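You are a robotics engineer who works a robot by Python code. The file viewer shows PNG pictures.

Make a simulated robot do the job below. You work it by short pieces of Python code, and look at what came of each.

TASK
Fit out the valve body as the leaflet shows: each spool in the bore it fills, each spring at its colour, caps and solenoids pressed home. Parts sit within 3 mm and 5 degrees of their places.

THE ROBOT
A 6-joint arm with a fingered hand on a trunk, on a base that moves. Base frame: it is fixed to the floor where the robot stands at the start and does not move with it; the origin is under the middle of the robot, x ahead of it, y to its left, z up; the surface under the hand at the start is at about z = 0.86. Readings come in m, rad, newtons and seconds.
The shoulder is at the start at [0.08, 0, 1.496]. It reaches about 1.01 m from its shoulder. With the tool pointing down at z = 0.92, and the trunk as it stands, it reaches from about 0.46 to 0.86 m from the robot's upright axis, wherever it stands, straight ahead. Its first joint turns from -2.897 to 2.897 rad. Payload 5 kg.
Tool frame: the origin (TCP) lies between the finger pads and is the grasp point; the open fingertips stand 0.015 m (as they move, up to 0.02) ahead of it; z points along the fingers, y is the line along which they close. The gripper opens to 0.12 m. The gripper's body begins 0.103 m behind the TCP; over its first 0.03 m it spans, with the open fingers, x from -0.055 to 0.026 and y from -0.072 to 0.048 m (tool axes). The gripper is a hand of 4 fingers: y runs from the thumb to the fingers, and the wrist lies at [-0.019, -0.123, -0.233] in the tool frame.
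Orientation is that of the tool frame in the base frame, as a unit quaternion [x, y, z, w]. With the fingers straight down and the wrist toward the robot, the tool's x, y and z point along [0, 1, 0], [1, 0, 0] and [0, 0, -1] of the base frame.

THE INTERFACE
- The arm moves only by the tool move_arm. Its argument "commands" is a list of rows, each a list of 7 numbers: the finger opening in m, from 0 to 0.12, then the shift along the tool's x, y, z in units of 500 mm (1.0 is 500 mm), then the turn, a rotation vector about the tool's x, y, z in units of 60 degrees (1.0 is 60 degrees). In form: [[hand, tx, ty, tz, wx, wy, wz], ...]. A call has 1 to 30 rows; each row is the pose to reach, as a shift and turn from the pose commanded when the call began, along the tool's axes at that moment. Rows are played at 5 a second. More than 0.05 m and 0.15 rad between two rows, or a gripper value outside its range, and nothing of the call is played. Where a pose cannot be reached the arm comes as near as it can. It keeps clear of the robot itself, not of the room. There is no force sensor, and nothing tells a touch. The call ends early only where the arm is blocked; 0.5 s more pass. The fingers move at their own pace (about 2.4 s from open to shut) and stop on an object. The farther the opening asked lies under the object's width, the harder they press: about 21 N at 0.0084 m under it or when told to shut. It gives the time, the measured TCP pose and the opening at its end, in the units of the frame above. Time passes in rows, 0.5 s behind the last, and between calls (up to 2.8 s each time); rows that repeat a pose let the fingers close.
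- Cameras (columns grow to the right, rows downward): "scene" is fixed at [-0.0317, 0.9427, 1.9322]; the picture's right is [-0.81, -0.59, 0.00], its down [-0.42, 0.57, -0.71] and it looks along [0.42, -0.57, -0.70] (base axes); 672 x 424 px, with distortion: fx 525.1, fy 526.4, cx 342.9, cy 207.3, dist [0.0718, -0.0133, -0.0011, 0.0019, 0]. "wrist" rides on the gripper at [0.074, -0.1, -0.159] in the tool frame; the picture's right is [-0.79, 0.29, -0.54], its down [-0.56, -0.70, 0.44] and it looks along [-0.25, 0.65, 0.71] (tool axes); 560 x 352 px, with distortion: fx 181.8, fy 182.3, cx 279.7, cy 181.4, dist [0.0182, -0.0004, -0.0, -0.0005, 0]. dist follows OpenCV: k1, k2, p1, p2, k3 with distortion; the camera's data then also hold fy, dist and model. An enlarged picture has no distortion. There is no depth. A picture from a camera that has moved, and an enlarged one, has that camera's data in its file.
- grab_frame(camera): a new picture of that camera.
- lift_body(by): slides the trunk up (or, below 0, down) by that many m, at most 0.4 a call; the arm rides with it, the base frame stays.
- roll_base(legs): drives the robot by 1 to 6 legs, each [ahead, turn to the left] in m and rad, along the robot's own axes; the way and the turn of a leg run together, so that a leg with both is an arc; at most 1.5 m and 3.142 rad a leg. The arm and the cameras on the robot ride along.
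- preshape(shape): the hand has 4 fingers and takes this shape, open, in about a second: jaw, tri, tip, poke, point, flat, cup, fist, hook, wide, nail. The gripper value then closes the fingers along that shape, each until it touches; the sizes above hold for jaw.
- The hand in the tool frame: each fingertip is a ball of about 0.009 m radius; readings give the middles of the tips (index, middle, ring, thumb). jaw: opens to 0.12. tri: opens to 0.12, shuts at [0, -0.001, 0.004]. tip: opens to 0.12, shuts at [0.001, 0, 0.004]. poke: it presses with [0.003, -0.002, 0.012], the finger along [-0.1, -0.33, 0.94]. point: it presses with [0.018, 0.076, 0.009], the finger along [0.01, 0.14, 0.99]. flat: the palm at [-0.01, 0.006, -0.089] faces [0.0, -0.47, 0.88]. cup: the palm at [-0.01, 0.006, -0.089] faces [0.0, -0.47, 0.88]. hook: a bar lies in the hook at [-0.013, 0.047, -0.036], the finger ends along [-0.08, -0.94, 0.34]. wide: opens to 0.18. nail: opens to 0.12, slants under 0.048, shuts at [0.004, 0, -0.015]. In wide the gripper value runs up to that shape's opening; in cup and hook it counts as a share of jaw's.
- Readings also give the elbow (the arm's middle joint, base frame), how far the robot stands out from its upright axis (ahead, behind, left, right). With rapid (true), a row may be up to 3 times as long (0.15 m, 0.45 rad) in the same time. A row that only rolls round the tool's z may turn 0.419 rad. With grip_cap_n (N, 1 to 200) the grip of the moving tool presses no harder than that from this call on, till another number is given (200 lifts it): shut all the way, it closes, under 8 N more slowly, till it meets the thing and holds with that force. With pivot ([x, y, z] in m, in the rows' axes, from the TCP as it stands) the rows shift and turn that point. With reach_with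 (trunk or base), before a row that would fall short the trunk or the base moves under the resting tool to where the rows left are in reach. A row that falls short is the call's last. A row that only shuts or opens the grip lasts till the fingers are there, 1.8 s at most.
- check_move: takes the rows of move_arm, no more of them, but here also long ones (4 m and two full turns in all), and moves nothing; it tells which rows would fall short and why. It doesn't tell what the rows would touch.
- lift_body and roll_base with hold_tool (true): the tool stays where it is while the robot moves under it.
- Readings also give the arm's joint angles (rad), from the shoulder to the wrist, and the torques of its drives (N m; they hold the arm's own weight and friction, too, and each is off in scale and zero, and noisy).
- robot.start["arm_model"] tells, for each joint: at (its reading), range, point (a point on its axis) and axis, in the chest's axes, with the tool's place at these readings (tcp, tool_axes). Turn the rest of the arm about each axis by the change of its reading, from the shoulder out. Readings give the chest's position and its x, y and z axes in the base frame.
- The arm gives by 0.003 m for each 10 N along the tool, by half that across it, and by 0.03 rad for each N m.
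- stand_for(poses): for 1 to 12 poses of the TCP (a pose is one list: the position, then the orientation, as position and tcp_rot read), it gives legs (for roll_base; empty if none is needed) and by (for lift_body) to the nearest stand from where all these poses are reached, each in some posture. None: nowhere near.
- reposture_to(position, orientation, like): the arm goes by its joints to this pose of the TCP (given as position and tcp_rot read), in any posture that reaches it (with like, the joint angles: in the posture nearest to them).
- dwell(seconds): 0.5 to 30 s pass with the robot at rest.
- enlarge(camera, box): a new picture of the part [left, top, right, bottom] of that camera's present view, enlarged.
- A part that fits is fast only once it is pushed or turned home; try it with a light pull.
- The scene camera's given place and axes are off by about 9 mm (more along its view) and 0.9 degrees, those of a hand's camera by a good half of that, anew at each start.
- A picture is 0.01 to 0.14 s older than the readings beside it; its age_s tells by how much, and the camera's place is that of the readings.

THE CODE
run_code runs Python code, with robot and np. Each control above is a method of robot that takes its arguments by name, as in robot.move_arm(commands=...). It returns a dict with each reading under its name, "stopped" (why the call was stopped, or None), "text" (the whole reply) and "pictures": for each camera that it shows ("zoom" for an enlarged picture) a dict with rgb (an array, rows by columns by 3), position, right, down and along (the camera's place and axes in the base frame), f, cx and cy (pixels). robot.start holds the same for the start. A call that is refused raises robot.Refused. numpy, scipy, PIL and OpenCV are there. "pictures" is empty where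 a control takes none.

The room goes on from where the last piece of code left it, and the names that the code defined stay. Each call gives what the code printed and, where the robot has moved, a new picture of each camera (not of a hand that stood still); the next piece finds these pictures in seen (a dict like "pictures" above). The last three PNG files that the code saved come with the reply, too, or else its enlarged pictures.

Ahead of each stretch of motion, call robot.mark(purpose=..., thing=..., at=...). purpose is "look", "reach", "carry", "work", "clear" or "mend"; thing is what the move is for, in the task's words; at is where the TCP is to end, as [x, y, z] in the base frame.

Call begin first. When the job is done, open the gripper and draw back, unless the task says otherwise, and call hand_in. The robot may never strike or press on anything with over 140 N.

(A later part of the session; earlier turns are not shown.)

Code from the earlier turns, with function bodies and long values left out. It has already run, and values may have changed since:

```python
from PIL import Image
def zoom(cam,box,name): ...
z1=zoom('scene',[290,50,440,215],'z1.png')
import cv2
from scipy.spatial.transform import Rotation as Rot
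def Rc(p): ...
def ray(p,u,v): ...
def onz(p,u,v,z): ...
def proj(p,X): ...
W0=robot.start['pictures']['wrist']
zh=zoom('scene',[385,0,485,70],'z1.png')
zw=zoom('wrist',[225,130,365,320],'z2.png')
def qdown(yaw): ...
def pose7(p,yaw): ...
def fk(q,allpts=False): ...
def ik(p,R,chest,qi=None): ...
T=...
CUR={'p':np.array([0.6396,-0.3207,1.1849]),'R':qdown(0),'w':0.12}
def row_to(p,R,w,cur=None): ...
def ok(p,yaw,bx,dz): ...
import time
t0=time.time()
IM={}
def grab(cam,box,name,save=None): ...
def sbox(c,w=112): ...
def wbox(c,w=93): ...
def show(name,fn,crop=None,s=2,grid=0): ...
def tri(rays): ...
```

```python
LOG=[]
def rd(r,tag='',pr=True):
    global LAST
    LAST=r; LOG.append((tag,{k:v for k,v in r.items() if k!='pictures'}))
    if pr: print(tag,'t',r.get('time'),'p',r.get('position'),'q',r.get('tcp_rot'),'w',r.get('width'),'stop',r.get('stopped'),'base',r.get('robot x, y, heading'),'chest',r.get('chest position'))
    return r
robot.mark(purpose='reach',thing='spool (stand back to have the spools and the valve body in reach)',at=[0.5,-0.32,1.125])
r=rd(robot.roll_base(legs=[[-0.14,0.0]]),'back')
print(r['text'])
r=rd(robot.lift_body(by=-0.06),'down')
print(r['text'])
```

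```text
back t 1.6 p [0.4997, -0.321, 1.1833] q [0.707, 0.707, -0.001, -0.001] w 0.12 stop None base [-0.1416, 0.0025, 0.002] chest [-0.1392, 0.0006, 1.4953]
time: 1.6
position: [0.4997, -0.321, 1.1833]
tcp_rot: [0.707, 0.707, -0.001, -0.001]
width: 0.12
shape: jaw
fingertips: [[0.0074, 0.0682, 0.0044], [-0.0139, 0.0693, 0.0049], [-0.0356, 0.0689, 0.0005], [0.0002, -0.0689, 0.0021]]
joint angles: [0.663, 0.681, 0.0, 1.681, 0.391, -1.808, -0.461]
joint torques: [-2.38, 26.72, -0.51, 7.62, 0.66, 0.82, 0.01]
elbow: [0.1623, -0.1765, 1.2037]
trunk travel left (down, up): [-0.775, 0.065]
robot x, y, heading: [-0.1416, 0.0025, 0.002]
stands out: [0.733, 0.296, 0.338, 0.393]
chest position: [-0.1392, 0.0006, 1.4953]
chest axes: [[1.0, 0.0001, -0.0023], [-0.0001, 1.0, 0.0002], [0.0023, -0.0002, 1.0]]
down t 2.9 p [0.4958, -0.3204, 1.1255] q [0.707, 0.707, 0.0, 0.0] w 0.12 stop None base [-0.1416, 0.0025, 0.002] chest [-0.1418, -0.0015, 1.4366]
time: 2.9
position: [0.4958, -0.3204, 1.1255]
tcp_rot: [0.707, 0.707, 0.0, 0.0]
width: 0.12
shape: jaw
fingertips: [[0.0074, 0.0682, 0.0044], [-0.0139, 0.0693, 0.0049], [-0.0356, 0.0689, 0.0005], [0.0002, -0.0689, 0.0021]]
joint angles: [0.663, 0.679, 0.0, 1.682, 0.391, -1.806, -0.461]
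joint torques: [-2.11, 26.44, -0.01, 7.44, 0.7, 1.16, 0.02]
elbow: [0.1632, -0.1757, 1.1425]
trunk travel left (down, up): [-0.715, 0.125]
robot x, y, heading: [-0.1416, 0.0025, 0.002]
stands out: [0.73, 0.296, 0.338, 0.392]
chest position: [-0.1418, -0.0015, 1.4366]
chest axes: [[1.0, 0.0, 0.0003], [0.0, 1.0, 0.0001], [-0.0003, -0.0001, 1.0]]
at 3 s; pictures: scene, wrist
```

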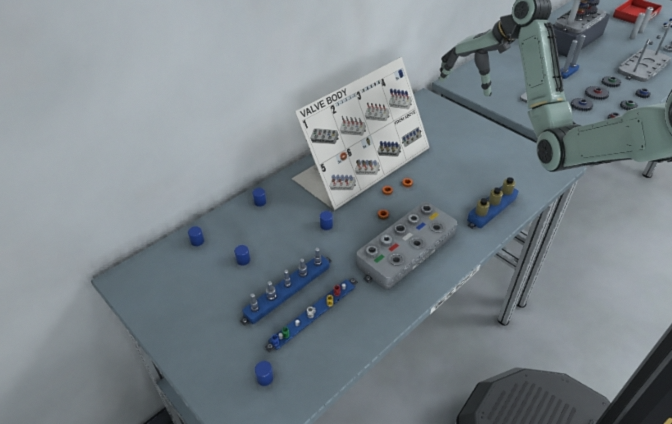

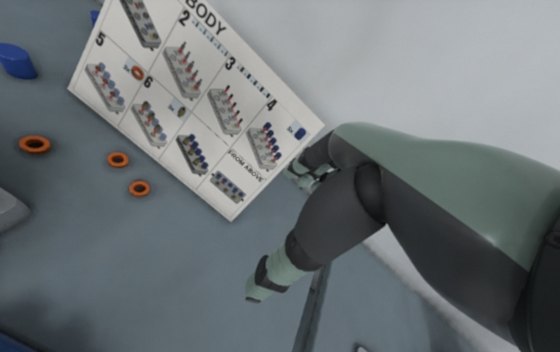

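```python
VIEW={0:{'cam':{k:v for k,v in W0.items() if k!='rgb'},'read':{k:v for k,v in robot.start.items() if k!='pictures'}}}
def newview(i):
    w=robot.grab_frame(camera='wrist')['pictures']['wrist']
    VIEW[i]={'cam':{k:v for k,v in w.items() if k!='rgb'},'rgb':w['rgb'],'read':{k:v for k,v in LAST.items() if k!='pictures'},'cmd':(CUR['p'].copy(),CUR['R'].copy())}
    return w
CUR['p']=np.array([0.4985,-0.3205,1.125])
w=newview(1); print({k:v for k,v in w.items() if k!='rgb'})
print({k:v for k,v in seen['wrist'].items() if k!='rgb'})
for n,c in dict(w1_ringA=(46,145),w1_ringB=(128,174),w1_leafTR=(315,125),w1_leafBR=(230,210),w1_leafBL=(75,88)).items(): grab('wrist',wbox(c),n)
grab('scene',sbox((475,70)),'s1_hand')
print({k:v for k,v in IM['w1_ringA'].items() if k!='rgb'})
show('s1_hand','z1.png'); show('w1_ringB','z2.png')
```

```text
{'position': array([ 0.3958, -0.2478,  1.2843]), 'right': array([ 0.2879, -0.7896,  0.5419]), 'down': array([-0.7004, -0.5595, -0.4432]), 'along': array([ 0.6532, -0.252 , -0.7141]), 'f': 181.8, 'cx': 279.7, 'cy': 181.4, 'fy': 182.3, 'dist': array([ 0.0182, -0.0004, -0.    , -0.0005,  0.    ]), 'model': 'radial', 'age_s': 0.036}
{'position': array([ 0.3958, -0.2478,  1.2843]), 'right': array([ 0.2879, -0.7896,  0.5419]), 'down': array([-0.7004, -0.5595, -0.4432]), 'along': array([ 0.6532, -0.252 , -0.7141]), 'f': 181.8, 'cx': 279.7, 'cy': 181.4, 'fy': 182.3, 'dist': array([ 0.0182, -0.0004, -0.    , -0.0005,  0.    ]), 'model': 'radial', 'age_s': 0.036}
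{'position': array([ 0.3958, -0.2478,  1.2843]), 'right': array([ 0.2879, -0.7896,  0.5419]), 'down': array([-0.7004, -0.5595, -0.4432]), 'along': array([ 0.6532, -0.252 , -0.7141]), 'f': 1113.6, 'cx': 1663.2, 'cy': 392.2, 'age_s': 0.036, 'cam': 'wrist', 'name': 'w1_ringA'}
at 3 s; pictures: z1.png, z2.png
```

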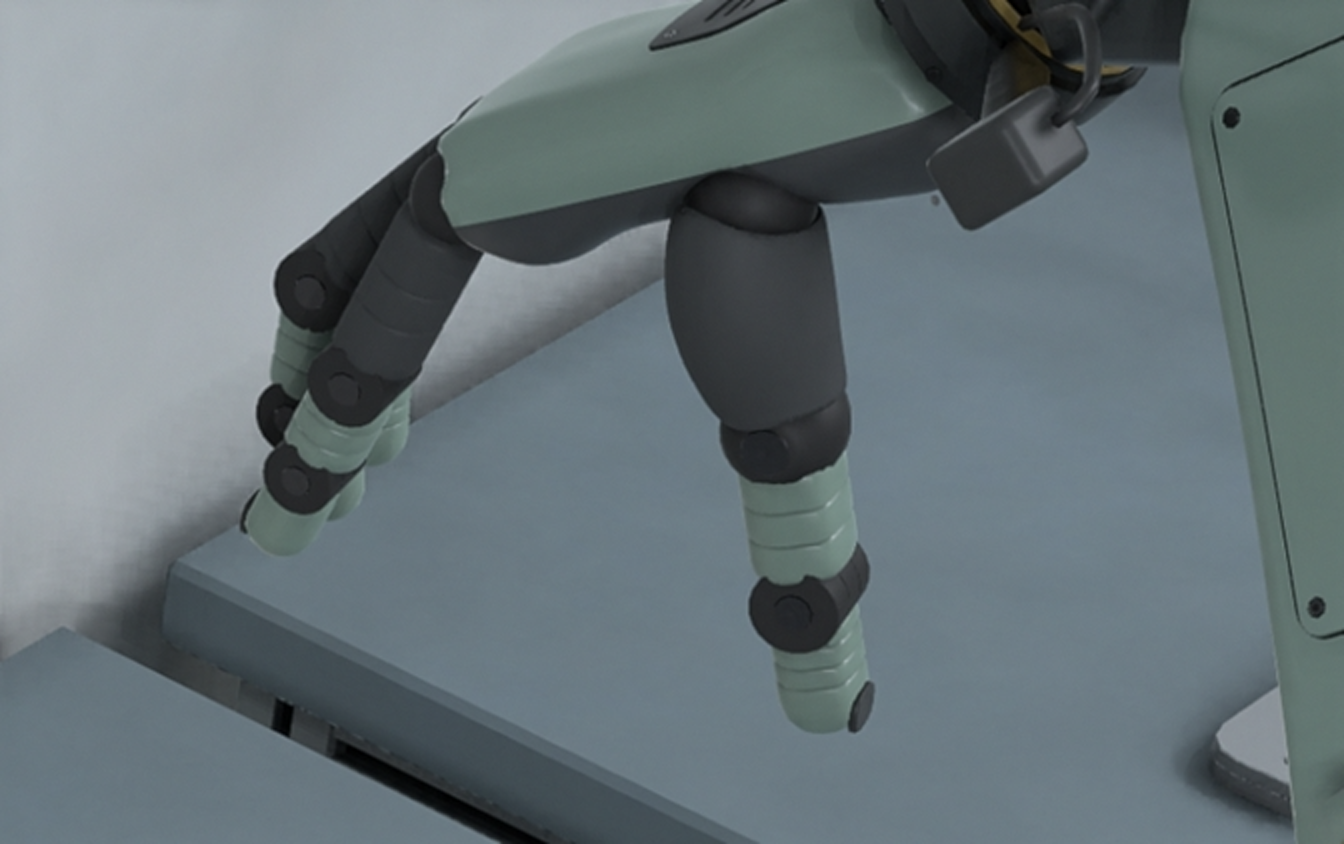

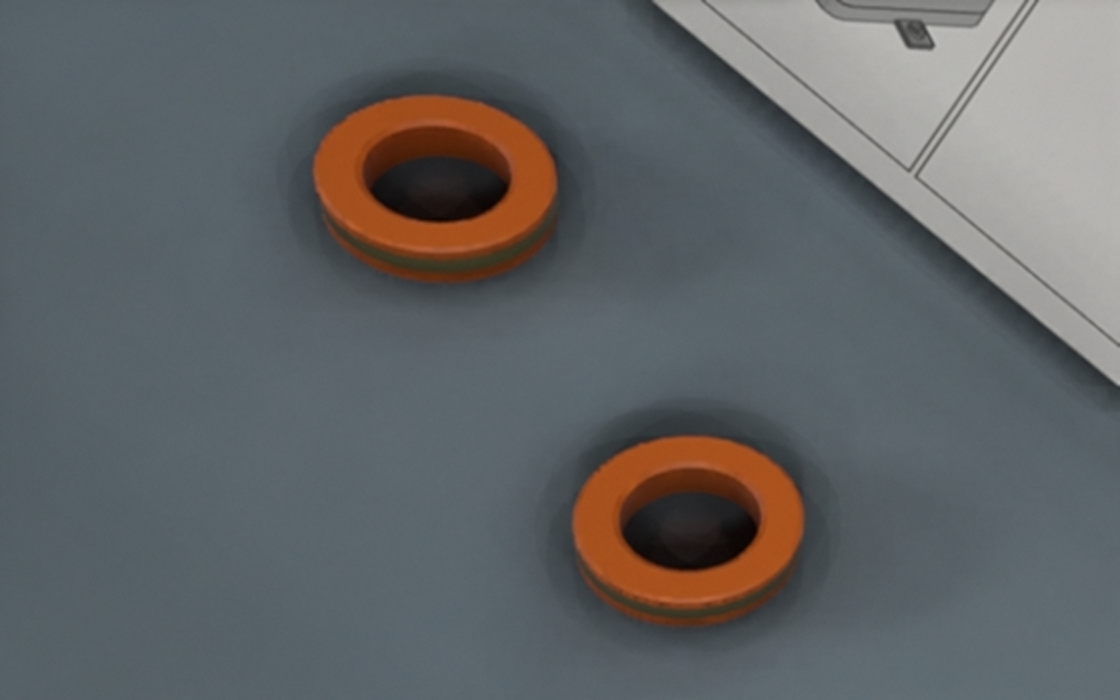

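```python
from scipy.spatial.transform import Slerp
def rows_for(poses):
    return [row_to(p,R,w) for p,R,w in poses]
def path(wps,step=0.04,ang=0.12,ease=True,wfrac=None,minrows=1):
    """wps: list of (p,R,w,[step]); polyline sampled with rounded speed profile"""
    P=[CUR['p']]+[np.array(a[0],float) for a in wps]; Rs=[CUR['R']]+[a[1] for a in wps]; Ws=[CUR['w']]+[a[2] for a in wps]
    st=[(a[3] if len(a)>3 else step) for a in wps]
    n=[max(np.linalg.norm(P[i+1]-P[i])/st[i],Rot.from_matrix(Rs[i].T@Rs[i+1]).magnitude()/ang,1e-6) for i in range(len(wps))]
    cum=np.r_[0,np.cumsum(n)]; tot=cum[-1]
    N=max(int(np.ceil(tot+(1.0 if ease and tot>1.5 else 0))),minrows)
    wgt=np.ones(N)
    if ease and N>2: wgt[0]=wgt[-1]=0.5
    s=np.cumsum(wgt)/wgt.sum()*tot; out=[]
    for x in s:
        i=min(np.searchsorted(cum,x-1e-9)-1,len(wps)-1); i=max(i,0); a=min((x-cum[i])/n[i],1)
        R=Rs[i]@Rot.from_rotvec(a*Rot.from_matrix(Rs[i].T@Rs[i+1]).as_rotvec()).as_matrix()
        out.append((P[i]+a*(P[i+1]-P[i]),R,Ws[i]+a*(Ws[i+1]-Ws[i])))
    return out
def play(poses,tag='',check=True,**kw):
    rows=rows_for(poses); assert len(rows)<=30,len(rows)
    if check:
        c=robot.check_move(commands=rows)
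        if 'every row is in reach' not in c['text']:
            print('CHECK',c['text']); raise RuntimeError('not in reach')
    r=robot.move_arm(commands=rows,**kw)
    CUR['p'],CUR['R'],CUR['w']=np.array(poses[-1][0]),poses[-1][1],poses[-1][2]
    rd(r,tag,pr=False)
    Rm=Rot.from_quat(r['tcp_rot']).as_matrix()
    print(tag,'t',r['time'],'rows',len(rows),'cmd',CUR['p'],'read-cmd mm',((np.array(r['position'])-CUR['p'])*1000).round(1),'rot deg',np.degrees(Rot.from_matrix(Rm@CUR['R'].T).as_rotvec()).round(2),'w',r['width'],'stop',r['stopped'])
    return r
def go(wps,tag='',step=0.04,ang=0.12,hold=0,minrows=1,**kw):
    ps=path(wps,step,ang,minrows=minrows); ps+= [ps[-1]]*hold
    return play(ps,tag,**kw)
robot.mark(purpose='reach',thing='spool',at=[0.53,0.29,1.0])
r=rd(robot.preshape(shape='tri'),'tri'); print(r['fingertips'])
CUR['w']=r['width']
r=go([([0.42,-0.16,1.08],qdown(0),0.05),([0.41,-0.06,1.06],qdown(5),0.04)],'v2')
print(r['text'])
```

```text
tri t 3.8 p [0.4963, -0.3206, 1.1251] q [0.707, 0.707, 0.0, 0.0] w 0.1183 stop None base [-0.1416, 0.0025, 0.002] chest [-0.1413, -0.0016, 1.4366]
[[0.0113, 0.0679, 0.0045], [-0.0111, 0.0689, 0.0059], [-0.0334, -0.0077, -0.063], [-0.0006, -0.0699, 0.0021]]
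v2 t 6.1 rows 9 cmd [ 0.41 -0.06  1.06] read-cmd mm [-2.6 -0.1  2.5] rot deg [-0.08  0.08 -0.22] w 0.0412 stop None
time: 6.1
position: [0.4074, -0.0601, 1.0625]
tcp_rot: [0.677, 0.736, -0.001, 0.0]
width: 0.0412
shape: tri
fingertips: [[0.0103, 0.028, 0.0045], [-0.0111, 0.0299, 0.0043], [-0.0336, -0.0082, -0.065], [-0.0003, -0.0308, 0.0026]]
joint angles: [0.251, 0.215, 0.0, 2.278, 0.206, -1.869, -0.209]
joint torques: [-1.57, 15.48, -0.37, 6.89, 0.47, 1.21, 0.11]
elbow: [0.0582, -0.0307, 1.0476]
joints allow a turn about the tool's z of: [1.047, -0.524]
trunk travel left (down, up): [-0.715, 0.125]
robot x, y, heading: [-0.1416, 0.0025, 0.002]
stands out: [0.627, 0.296, 0.338, 0.338]
chest position: [-0.1413, -0.0015, 1.4366]
chest axes: [[1.0, -0.0001, -0.0001], [0.0001, 1.0, 0.0001], [0.0001, -0.0001, 1.0]]
at 6 s; pictures: scene, wrist
```

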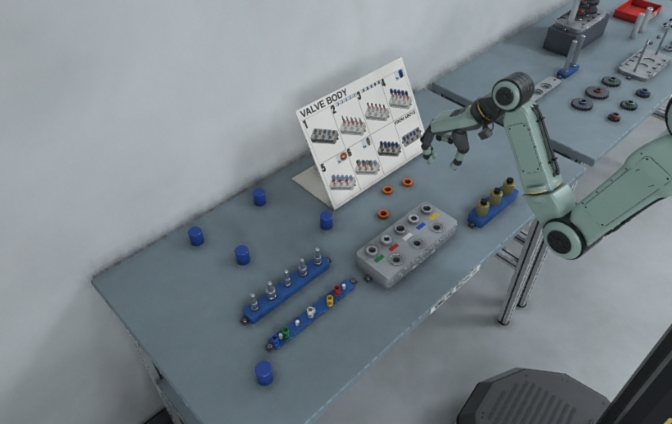

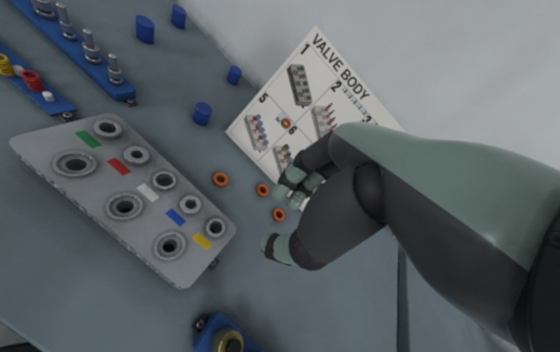

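```python
w=newview(2); print({k:v for k,v in w.items() if k!='rgb'})
for n,c in dict(w2_a=(90,148),w2_b=(140,185),w2_c=(190,228),w2_ring=(250,195),w2_leafBL=(225,120),w2_leafTL=(315,35),w2_sp=(85,45),w2_caps=(175,30),w2_capC=(205,100),w2_spr=(46,85),w2_sol=(230,325),w2_thumb=(285,235),w2_fing=(300,185)).items(): grab('wrist',wbox(c,110 if n in('w2_a','w2_b','w2_c') else 93),n)
grab('scene',sbox((450,140)),'s2_hand')
show('w2_a','z1.png'); show('w2_b','z2.png'); show('w2_c','z3.png')
```

```text
{'position': array([0.3023, 0.0025, 1.2202]), 'right': array([ 0.3529, -0.7633,  0.541 ]), 'down': array([-0.6542, -0.6148, -0.4405]), 'along': array([ 0.669 , -0.1985, -0.7164]), 'f': 181.8, 'cx': 279.7, 'cy': 181.4, 'fy': 182.3, 'dist': array([ 0.0182, -0.0004, -0.    , -0.0005,  0.    ]), 'model': 'radial', 'age_s': 0.043}
at 6 s; pictures: z1.png, z2.png, z3.png
```

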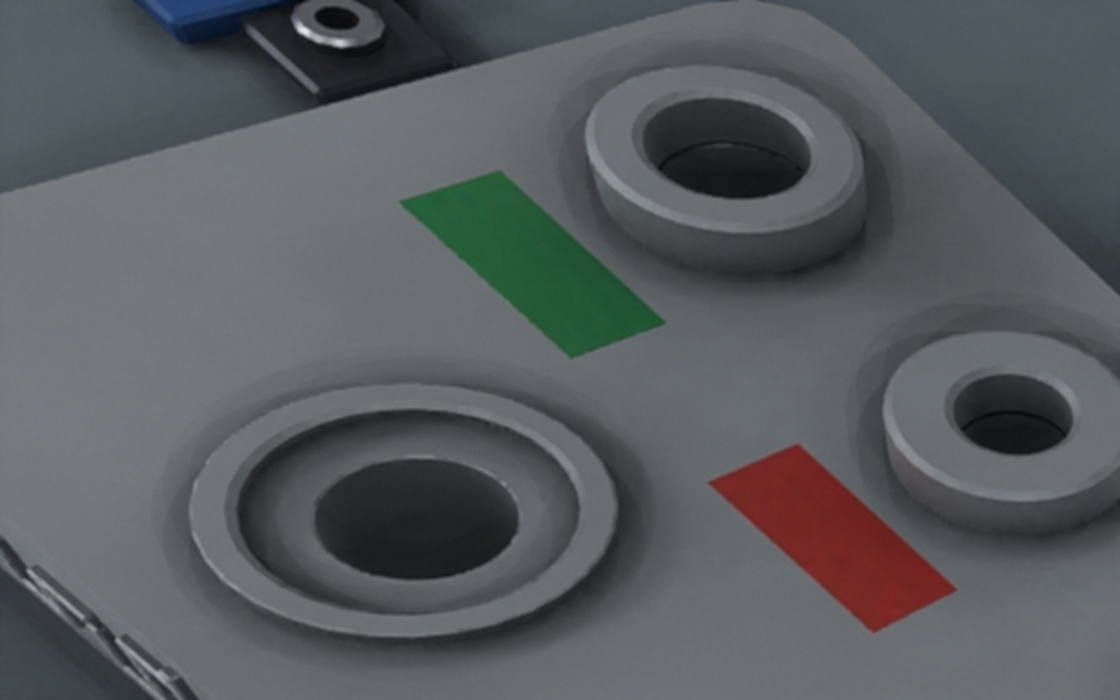

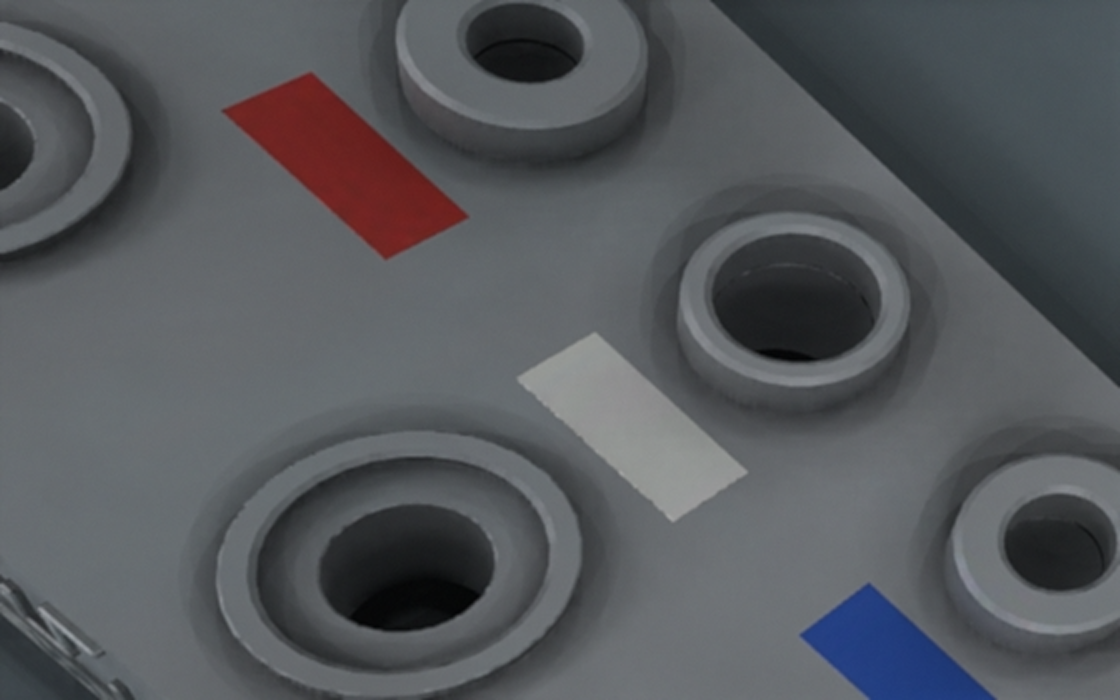

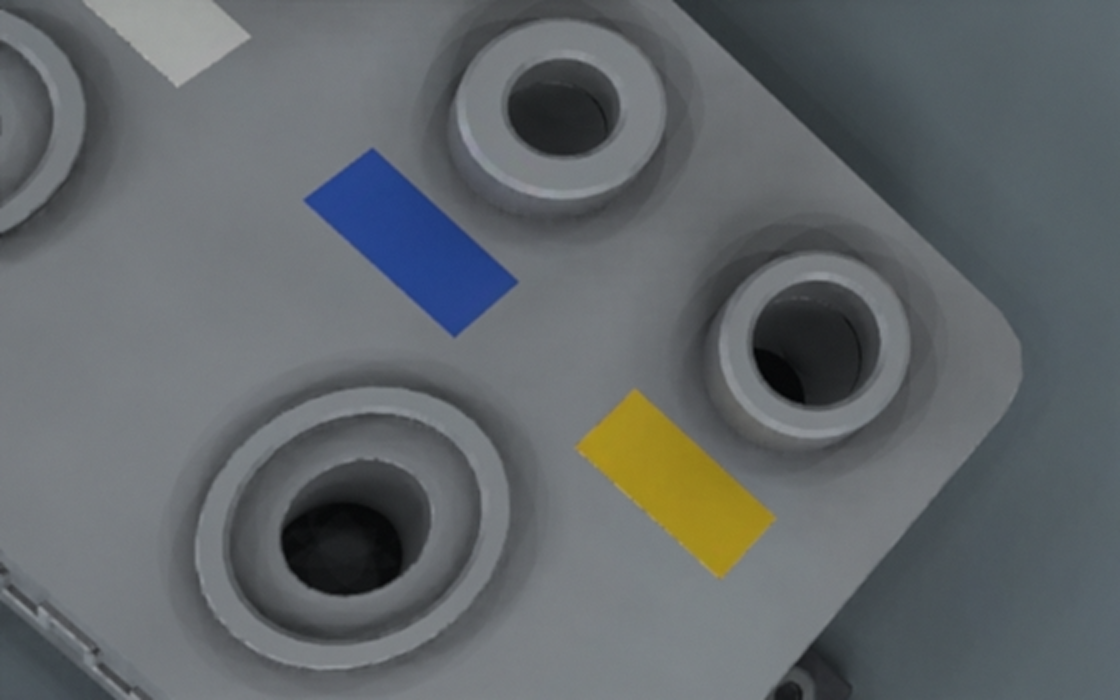

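```python
r=go([([0.46,0.14,1.04],qdown(20),0.036)],'v3')
w=newview(3); print({k:v for k,v in w.items() if k!='rgb'}); print(r['joint angles'],r['chest position'],r['fingertips'])
```

```text
v3 t 8.0 rows 7 cmd [0.46 0.14 1.04] read-cmd mm [-3.1  2.4  0. ] rot deg [-0.2  -0.28 -0.21] w 0.0373 stop None
{'position': array([0.338 , 0.176 , 1.1982]), 'right': array([ 0.5376, -0.644 ,  0.5443]), 'down': array([-0.4677, -0.7648, -0.443 ]), 'along': array([ 0.7017, -0.0164, -0.7124]), 'f': 181.8, 'cx': 279.7, 'cy': 181.4, 'fy': 182.3, 'dist': array([ 0.0182, -0.0004, -0.    , -0.0005,  0.    ]), 'model': 'radial', 'age_s': 0.048}
[-0.199, 0.286, 0.0, 2.079, 0.087, -1.721, -0.106] [-0.1415, -0.0014, 1.4366] [[0.0115, 0.0269, 0.0049], [-0.0112, 0.027, 0.0036], [-0.0327, -0.0076, -0.0646], [-0.0008, -0.0277, 0.0028]]
at 8 s; pictures: scene, wrist
```

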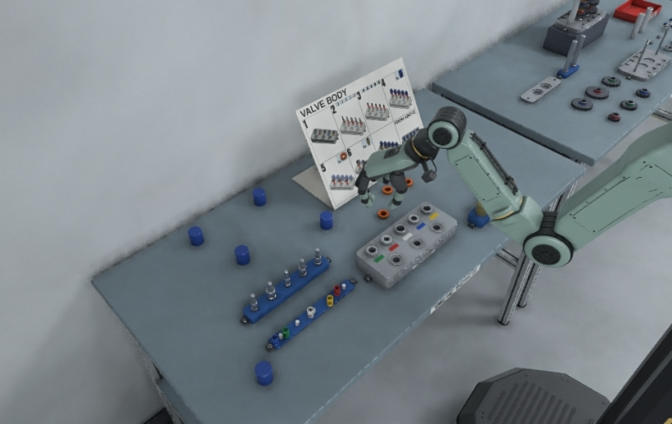

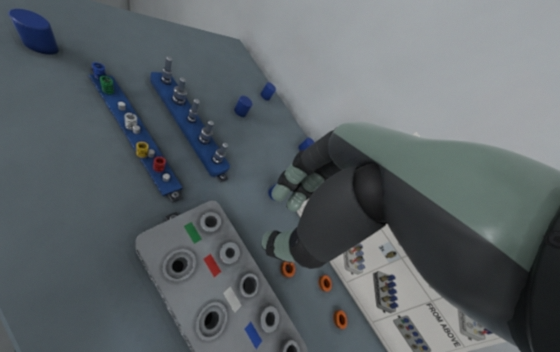

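```python
for n,c in dict(w3_a=(200,248),w3_b=(232,298),w3_c=(265,325),w3_ring=(315,295),w3_spA=(180,85),w3_spB=(210,150),w3_caps=(255,100),w3_sprA=(115,90),w3_sprB=(160,168),w3_capD=(46,33),w3_thumb=(285,235),w3_fing=(300,185)).items(): grab('wrist',wbox(c,125 if n in('w3_a','w3_b','w3_ring') else 100),n)
grab('scene',sbox((390,180)),'s3_hand')
show('w3_sprB','z1.png'); show('w3_spB','z2.png'); show('s3_hand','z3.png')
```

```text
at 8 s; pictures: z1.png, z2.png, z3.png
```

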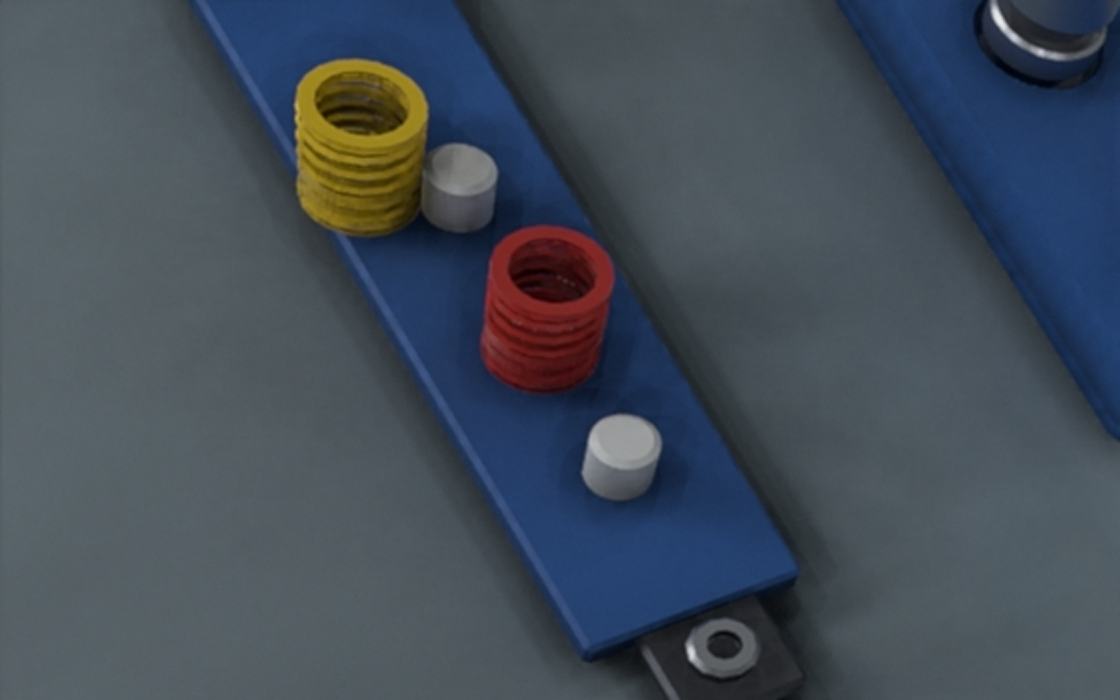

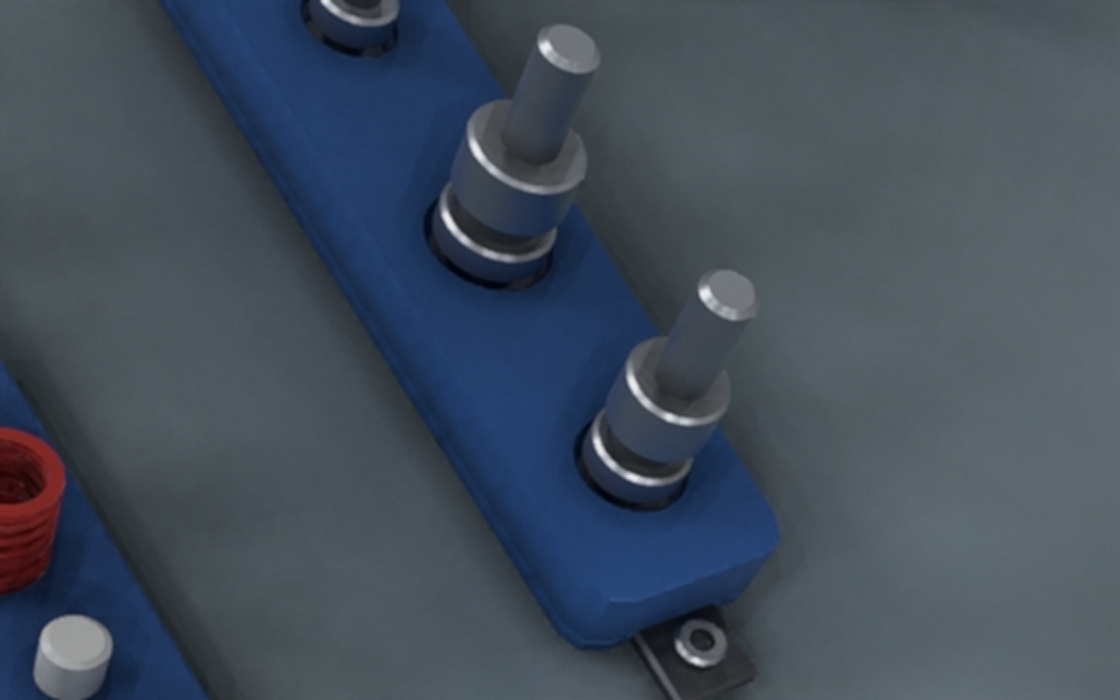

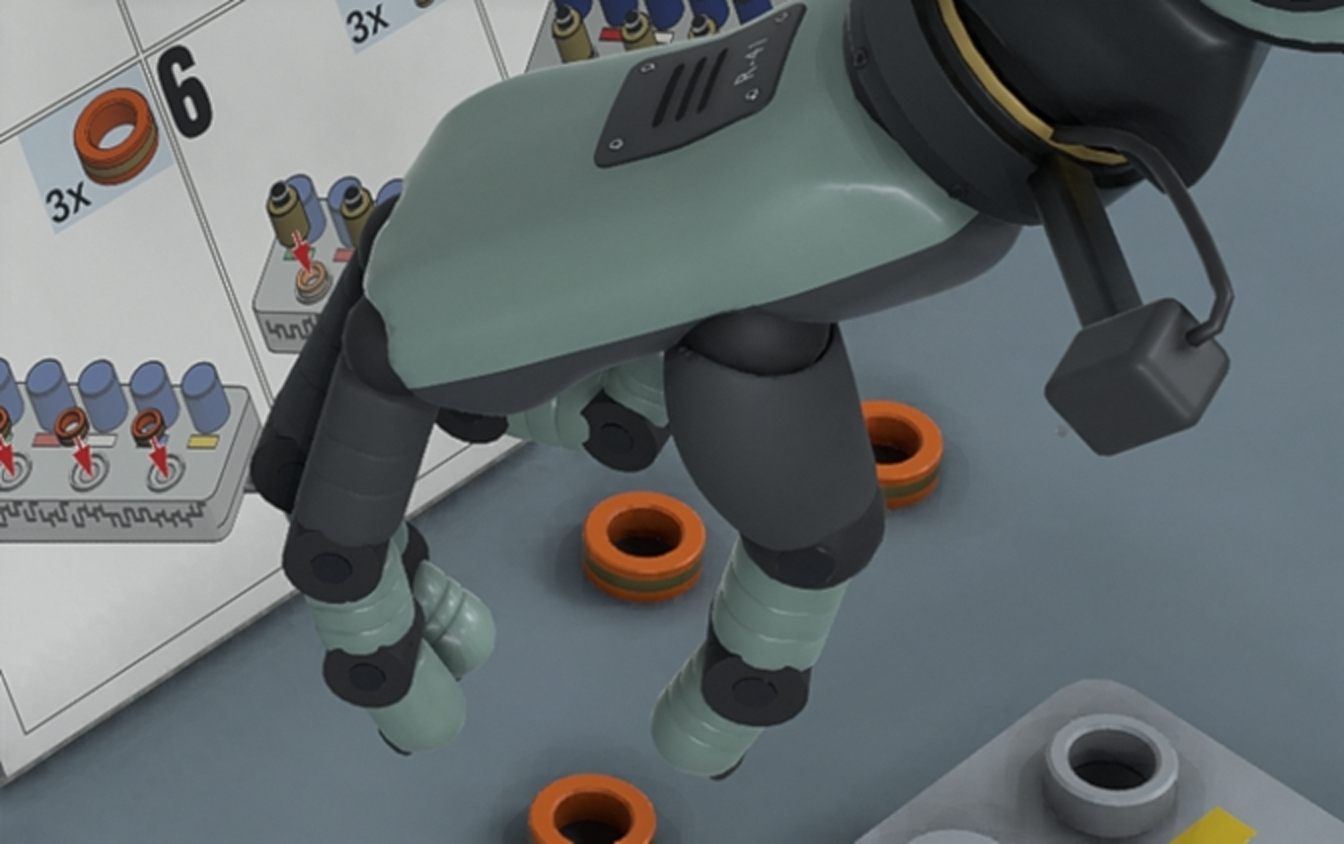

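```python
from scipy import ndimage as ndi
def samp(im,pts):
    pts=np.asarray(pts,float); sh=pts.shape[:-1]; q=pts.reshape(-1,2)
    out=np.stack([ndi.map_coordinates(im[...,c].astype(float),[q[:,1],q[:,0]],order=1,mode='nearest') for c in range(3)],-1)
    return out.reshape(*sh,3)
def labmask(im,col):
    f=cv2.GaussianBlur(im,(0,0),1).astype(float); R,G,B=f[...,0],f[...,1],f[...,2]
    if col=='g': return (G-R>30)&(G-B>18)
    if col=='r': return (R-G>45)&(R-B>45)&(G<0.45*R)
    if col=='b': return (B-R>55)&(B-G>45)
    if col=='y': return (R-B>70)&(G-B>55)&(G>0.7*R)
    if col=='w':
        return None
def refine_quad(im,q,n=20,L=4):
    q=np.array(q,float)
    for it in range(3):
        lines=[]; c=q.mean(0)
        for i in range(4):
            a,b=q[i],q[(i+1)%4]; t=(b-a)/np.linalg.norm(b-a); nn=np.array([-t[1],t[0]])
            if nn@(a-c)<0: nn=-nn
            s=np.linspace(0.18,0.82,n); off=np.linspace(-L,L,8*L+1)
            base=a+(b-a)*s[:,None]; pr=samp(im,base[:,None]+off[None,:,None]*nn)
            ci=pr[:,:4].mean((0,1)); co=pr[:,-4:].mean((0,1)); d=ci-co
            al=((pr-co)@d)/(d@d)
            e=np.trapezoid(al,off,axis=1)-L
            P=base+e[:,None]*nn; m=P.mean(0); u,sv,vt=np.linalg.svd(P-m); nl=vt[1]; lines.append(np.r_[nl,-nl@m])
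        q2=[]
        for i in range(4):
            h=np.cross(lines[i-1],lines[i]); q2.append(h[:2]/h[2])
        q=np.array(q2)
    return q
LABZ=0.905
def find_label(p,col,seed=None):
    im=p['rgb']; m=labmask(im,col)
    if m is None:
        g=cv2.GaussianBlur(im,(0,0),1).astype(float).mean(2); s=g[int(seed[1]),int(seed[0])]; m=g>s*0.88
    lab,n=ndi.label(m)
    k=lab[int(seed[1]),int(seed[0])]
    if k==0: return None
    mm=(lab==k)
    if mm[:5].any() or mm[-5:].any() or mm[:,:5].any() or mm[:,-5:].any(): return None
    cn=max(cv2.findContours(mm.astype(np.uint8),cv2.RETR_EXTERNAL,cv2.CHAIN_APPROX_NONE)[0],key=len)
    ap=cv2.approxPolyDP(cn,0.04*cv2.arcLength(cn,True),True)[:,0]
    if len(ap)!=4: return None
    q=refine_quad(im,ap)
    W=np.array([onz(p,*a,LABZ) for a in q])[:,:2]; W-=W.mean(0)
    u=W@np.array([0.18,0.98]); v=W@np.array([0.98,-0.18])
    return {f"L{col}{int(u[i]>0)}{int(v[i]>0)}":q[i] for i in range(4)}
OBS=[]  # (image name, view id or 's', point name, u, v, sigma px)
seeds={'s_bodyL':dict(g=(272,232),r=(358,165),w=(441,100),b=(521,38)),
'w2_a':dict(g=(266,132),r=(416,269)),'w2_b':dict(r=(172,82),w=(316,213)),'w2_c':dict(b=(205,121),y=(338,242))}
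show('s_bodyR','z1.png',s=1); 
Image.fromarray(np.vstack([IM['w3_a']['rgb'],IM['w3_b']['rgb'],IM['w3_c']['rgb']])).save('z2.png')
for n,d in seeds.items():
    for col,s in d.items(): print(n,col,find_label(IM[n],col,s))
```

```text
s_bodyL g {'Lg00': array([305.7562, 220.5757]), 'Lg01': array([285.6957, 205.0986]), 'Lg11': array([235.9408, 242.8346]), 'Lg10': array([257.3021, 258.317 ])}
s_bodyL r {'Lr00': array([391.269, 153.673]), 'Lr01': array([371.2386, 138.9172]), 'Lr11': array([323.5729, 175.0518]), 'Lr10': array([344.7011, 190.0111])}
s_bodyL w {'Lw00': array([473.4503,  88.6454]), 'Lw01': array([452.6735,  75.3198]), 'Lw11': array([408.0174, 109.6819]), 'Lw10': array([429.1443, 125.5853])}
s_bodyL b {'Lb00': array([552.4436,  27.8338]), 'Lb01': array([532.1552,  14.0958]), 'Lb11': array([488.2586,  47.6549]), 'Lb10': array([509.0046,  61.4549])}
w2_a g {'Lg10': array([199.2512, 100.514 ]), 'Lg00': array([284.3348, 178.5429]), 'Lg01': array([334.168 , 161.1105]), 'Lg11': array([247.9836,  84.8562])}
w2_a r {'Lr10': array([353.1765, 240.9125]), 'Lr00': array([435.9398, 315.7242]), 'Lr01': array([478.6455, 294.6118]), 'Lr11': array([397.9905, 221.3843])}
w2_b r {'Lr10': array([110.0828,  54.7945]), 'Lr00': array([192.2308, 129.1562]), 'Lr01': array([234.7347, 108.2346]), 'Lr11': array([154.737 ,  35.5646])}
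w2_b w {'Lw10': array([257.1004, 188.4725]), 'Lw00': array([336.3728, 260.9598]), 'Lw01': array([372.8972, 235.2747]), 'Lw11': array([297.4819, 165.1858])}
w2_c b {'Lb11': array([185.5664,  73.4168]), 'Lb10': array([151.0249,  99.5635]), 'Lb00': array([226.6155, 168.5476]), 'Lb01': array([259.0906, 140.5148])}
w2_c y {'Ly11': array([317.4815, 193.984 ]), 'Ly10': array([286.718, 223.025]), 'Ly00': array([359.8784, 289.1422]), 'Ly01': array([387.4924, 258.5348])}
at 8 s; pictures: z1.png, z2.png
```

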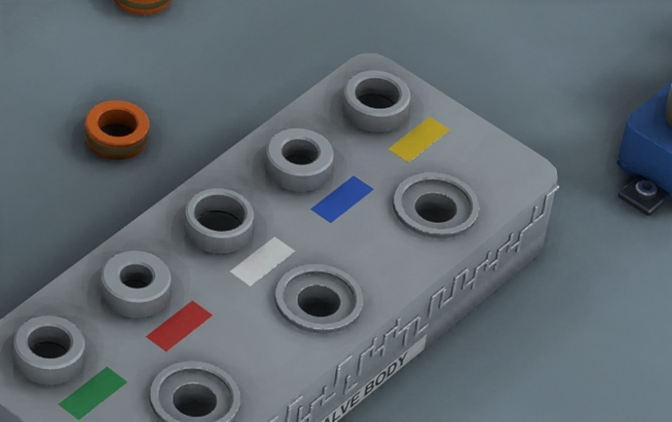

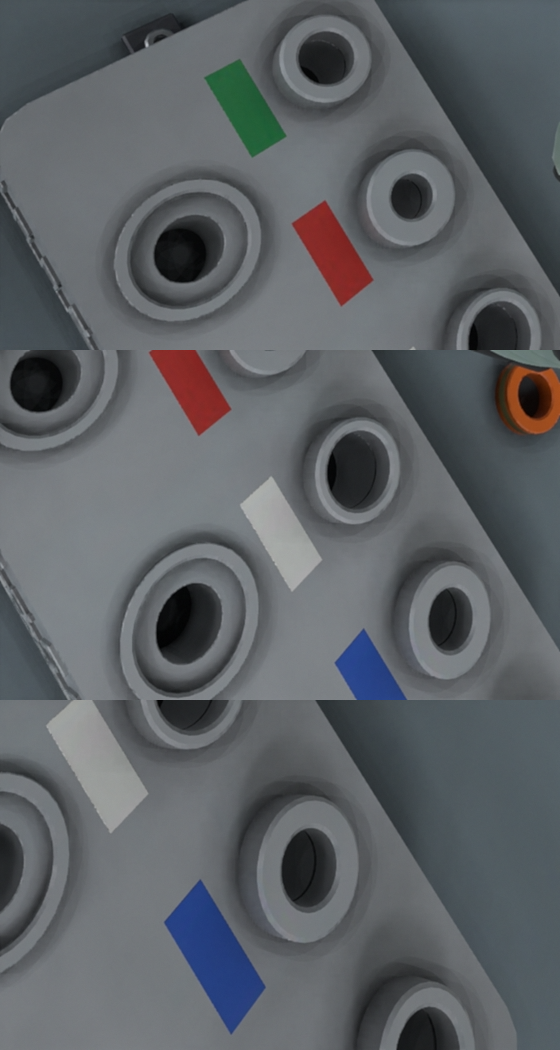

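```python
seeds['s_bodyR']=dict(g=(93,393),r=(179,326),w=(262,261),b=(342,199),y=(420,139))
seeds['w3_a']=dict(g=(246,108),r=(333,253)); seeds['w3_b']=dict(w=(281,183)); seeds['w3_c']=dict(b=(215,257))
def vid(n): return 's' if n[0]=='s' else int(n[1:n.index('_')])
for n,d in seeds.items():
    for col,s in d.items():
        f=find_label(IM[n],col,s)
        if f is None: print('miss',n,col); continue
        for k,uv in f.items(): OBS.append((n,vid(n),k,uv[0],uv[1],1.0 if col=='w' else 0.5))
def sheet(names,fn,cols=2):
    ims=[IM[n]['rgb'] if isinstance(n,str) else n for n in names]; h=max(i.shape[0] for i in ims); w=max(i.shape[1] for i in ims)
    rows=(len(ims)+cols-1)//cols; out=np.zeros((rows*h,cols*w,3),np.uint8)
    for k,i in enumerate(ims): out[k//cols*h:k//cols*h+i.shape[0],k%cols*w:k%cols*w+i.shape[1]]=i
    Image.fromarray(out).save(fn)
sheet(['w0_ring','w1_ringA','w2_ring','w3_ring','w2_sp','w3_spA'],'z1.png')
sheet(['s_ring','s_sprL','s_leafT','s_leafL'],'z2.png')
sheet(['w0_leafTR','w1_leafTR','w2_leafTL','w2_leafBL','w1_leafBL','w3_sprA'],'z3.png')
```

```text
miss s_bodyR g
at 8 s; pictures: z1.png, z2.png, z3.png
```

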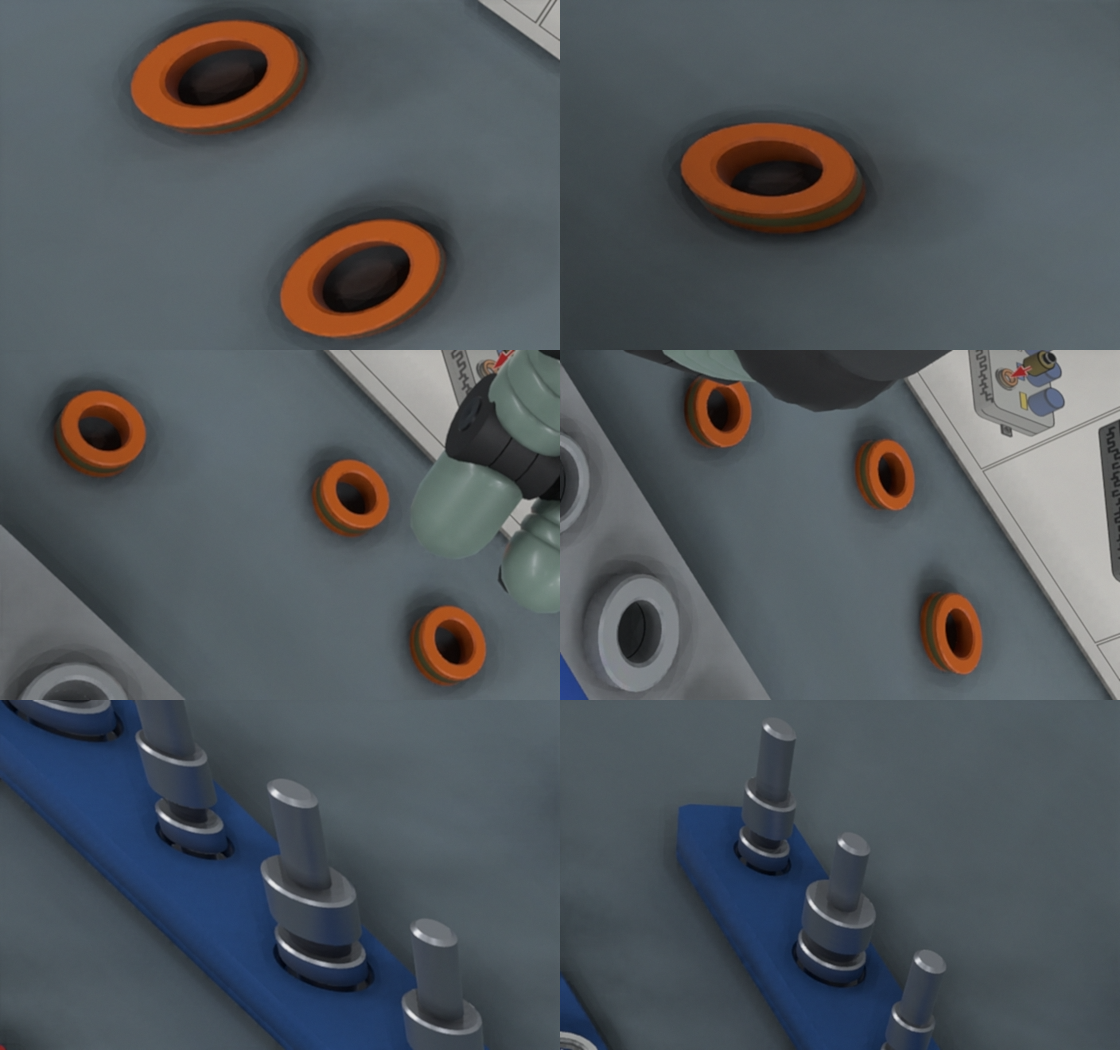

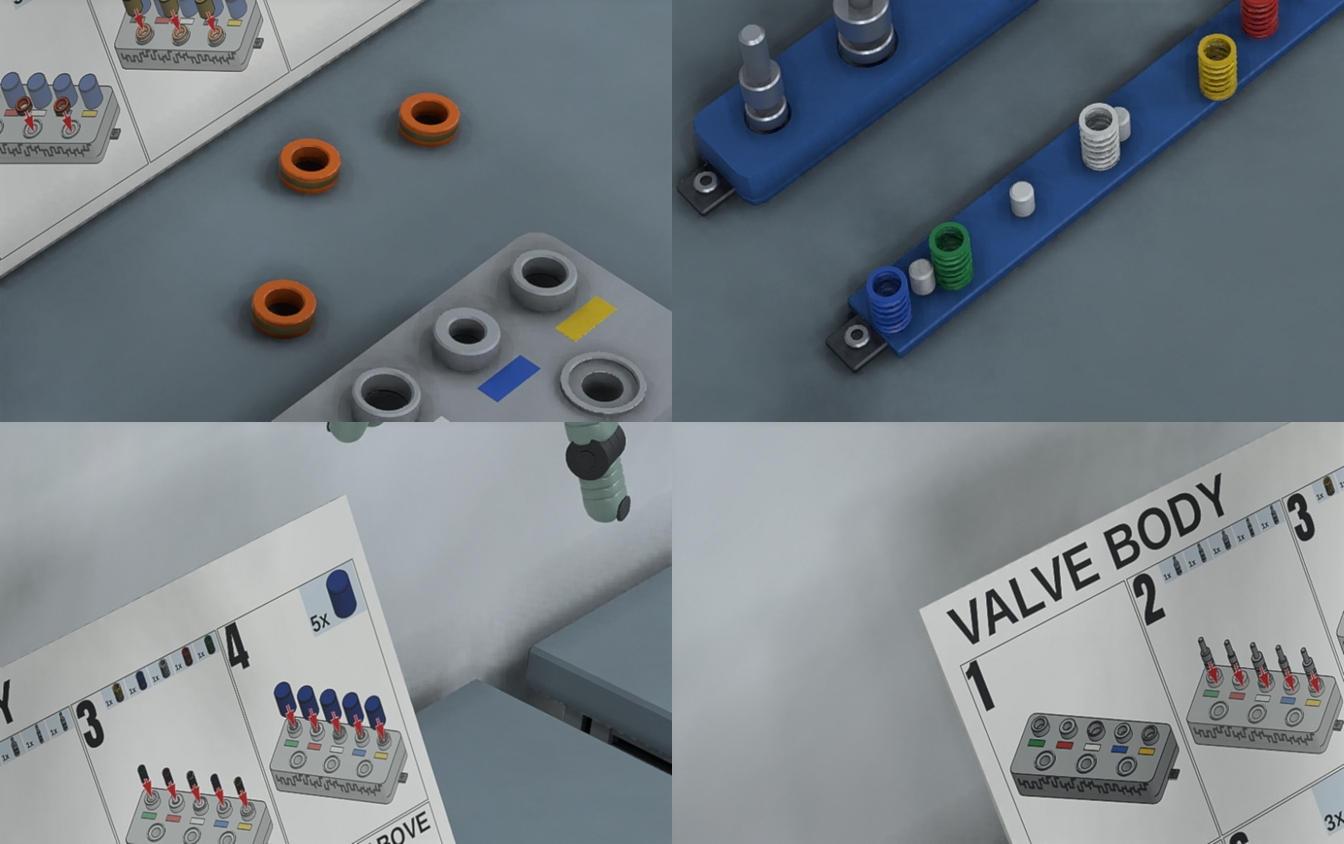

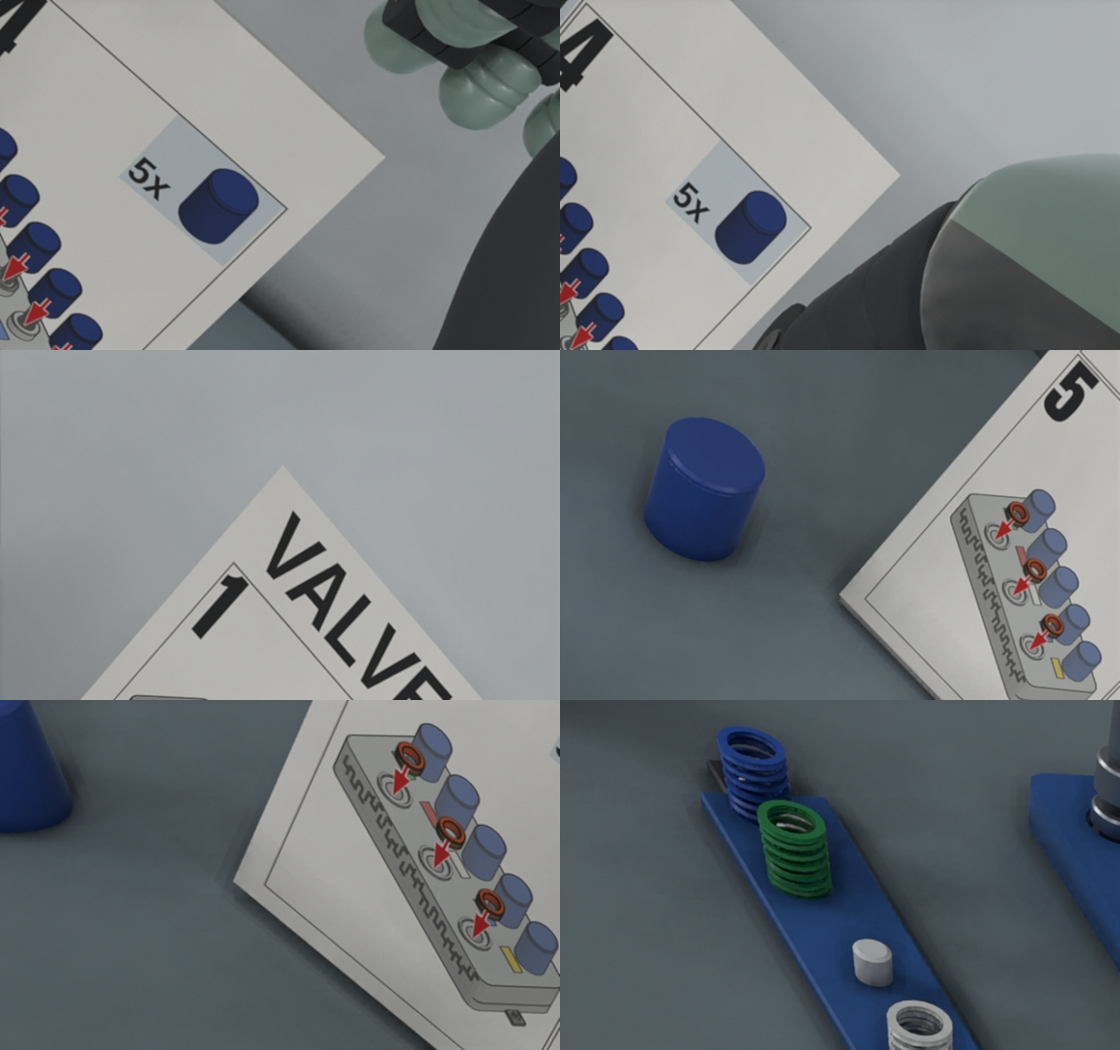

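```python
def add(n,s=1,sig=1.2,**pts):
    for k,(u,v) in pts.items():
        OBS.append((n,vid(n),k,(u+0.5)/s-0.5,(v+0.5)/s-0.5,sig))
add('w0_ring',sig=2,ringB=(215.5,74),ringC=(360,278)); add('w1_ringA',sig=2,ringA=(207.5,168.5)); add('w1_ringB',2,ringB=(435.5,174),ringC=(688,520))
add('w2_ring',ringA=(104,79),ringB=(356,144),ringC=(453,292)); add('w3_ring',ringA=(164,59),ringB=(329,124),ringC=(400,283)); add('s_ring',ringA=(284,301),ringB=(310,159),ringC=(430,113))
add('s_spool',2,0.8,s0=(268,591),s1=(474,446),s2=(672,307),s3=(862,173),s4=(1045,44),sprR=(1282,500),sprY=(1198,622))
add('w2_sp',s3=(292,94),s4=(434,232)); add('w3_spA',s0=(219,29),s1=(293,144),s2=(369,262)); add('w3_spB',2,0.8,s3=(569,48),s4=(728,294))
add('s_sprL',sprB=(215,285),sprG=(278,240),sprW=(426,120),sprY=(545,50),P1=(349,191)); add('w3_sprA',sprB=(191,48),sprG=(231,122),sprW=(359,323),P1=(312,251)); add('w3_sprB',2,sprY=(361,104),sprR=(551,273),P4=(625,441),scrA=(722,646))
add('s_bodyL',2,P4=(117,783),scrA=(227,727)); add('w2_a',2,scrA=(339,20))
add('s_leafT',fTR=(353,137)); add('w0_leafTR',fTR=(287,209)); add('w1_leafTR',fTR=(251,227))
add('s_leafL',fTL=(288,243)); add('w2_leafTL',fTL=(234,213)); add('w2_leafBL',fBL=(304,252)); add('w1_leafBL',fBL=(265,185)); add('s3_hand',2,fBL=(26,731))
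# nominal mount from the reported camera poses
Ms=[];ts=[]
for i,V in VIEW.items():
    Rt=Rot.from_quat(V['read']['tcp_rot']).as_matrix(); Ms.append(Rot.from_matrix(Rt.T@Rc(V['cam']))); ts.append(Rt.T@(V['cam']['position']-np.array(V['read']['position'])))
    q=np.array(V['read']['joint angles']); pf,Rf=fk(q); CA=np.array(V['read']['chest axes']).T; pf=CA@pf+np.array(V['read']['chest position']); Rf=CA@Rf
    print(i,ts[-1],Ms[-1].as_rotvec(),'fk-read',((pf-V['read']['position'])*1000).round(1),np.degrees(Rot.from_matrix(Rf@Rt.T).as_rotvec()).round(2),'fkmount',Rf.T@(V['cam']['position']-pf),Rot.from_matrix(Rf.T@Rc(V['cam'])).as_rotvec())
```

```text
0 [ 0.0733 -0.1015 -0.1594] [-0.6097  0.8397  2.4532] fk-read [-2.2 -0.1  1. ] [ 0.01  0.02 -0.  ] fkmount [ 0.0735 -0.0994 -0.1583] [-0.61   0.84   2.453]
1 [ 0.0726 -0.1    -0.1588] [-0.608   0.8396  2.4537] fk-read [ 0.9 -1.6  0.3] [ 0.01 -0.06 -0.03] fkmount [ 0.0741 -0.1008 -0.1586] [-0.6074  0.8382  2.4534]
2 [ 0.0709 -0.0997 -0.1576] [-0.6071  0.8371  2.4568] fk-read [ 1.3 -1.8 -1. ] [ 0.01 -0.02 -0.09] fkmount [ 0.0726 -0.101  -0.1586] [-0.6062  0.8368  2.4553]
3 [ 0.0711 -0.1    -0.1589] [-0.6038  0.8384  2.4545] fk-read [ 0.9 -1.6 -0.3] [0.07 0.07 0.01] fkmount [ 0.0732 -0.1004 -0.1591] [-0.6061  0.8387  2.4536]
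at 8 s; pictures: none, as the robot has not moved
```

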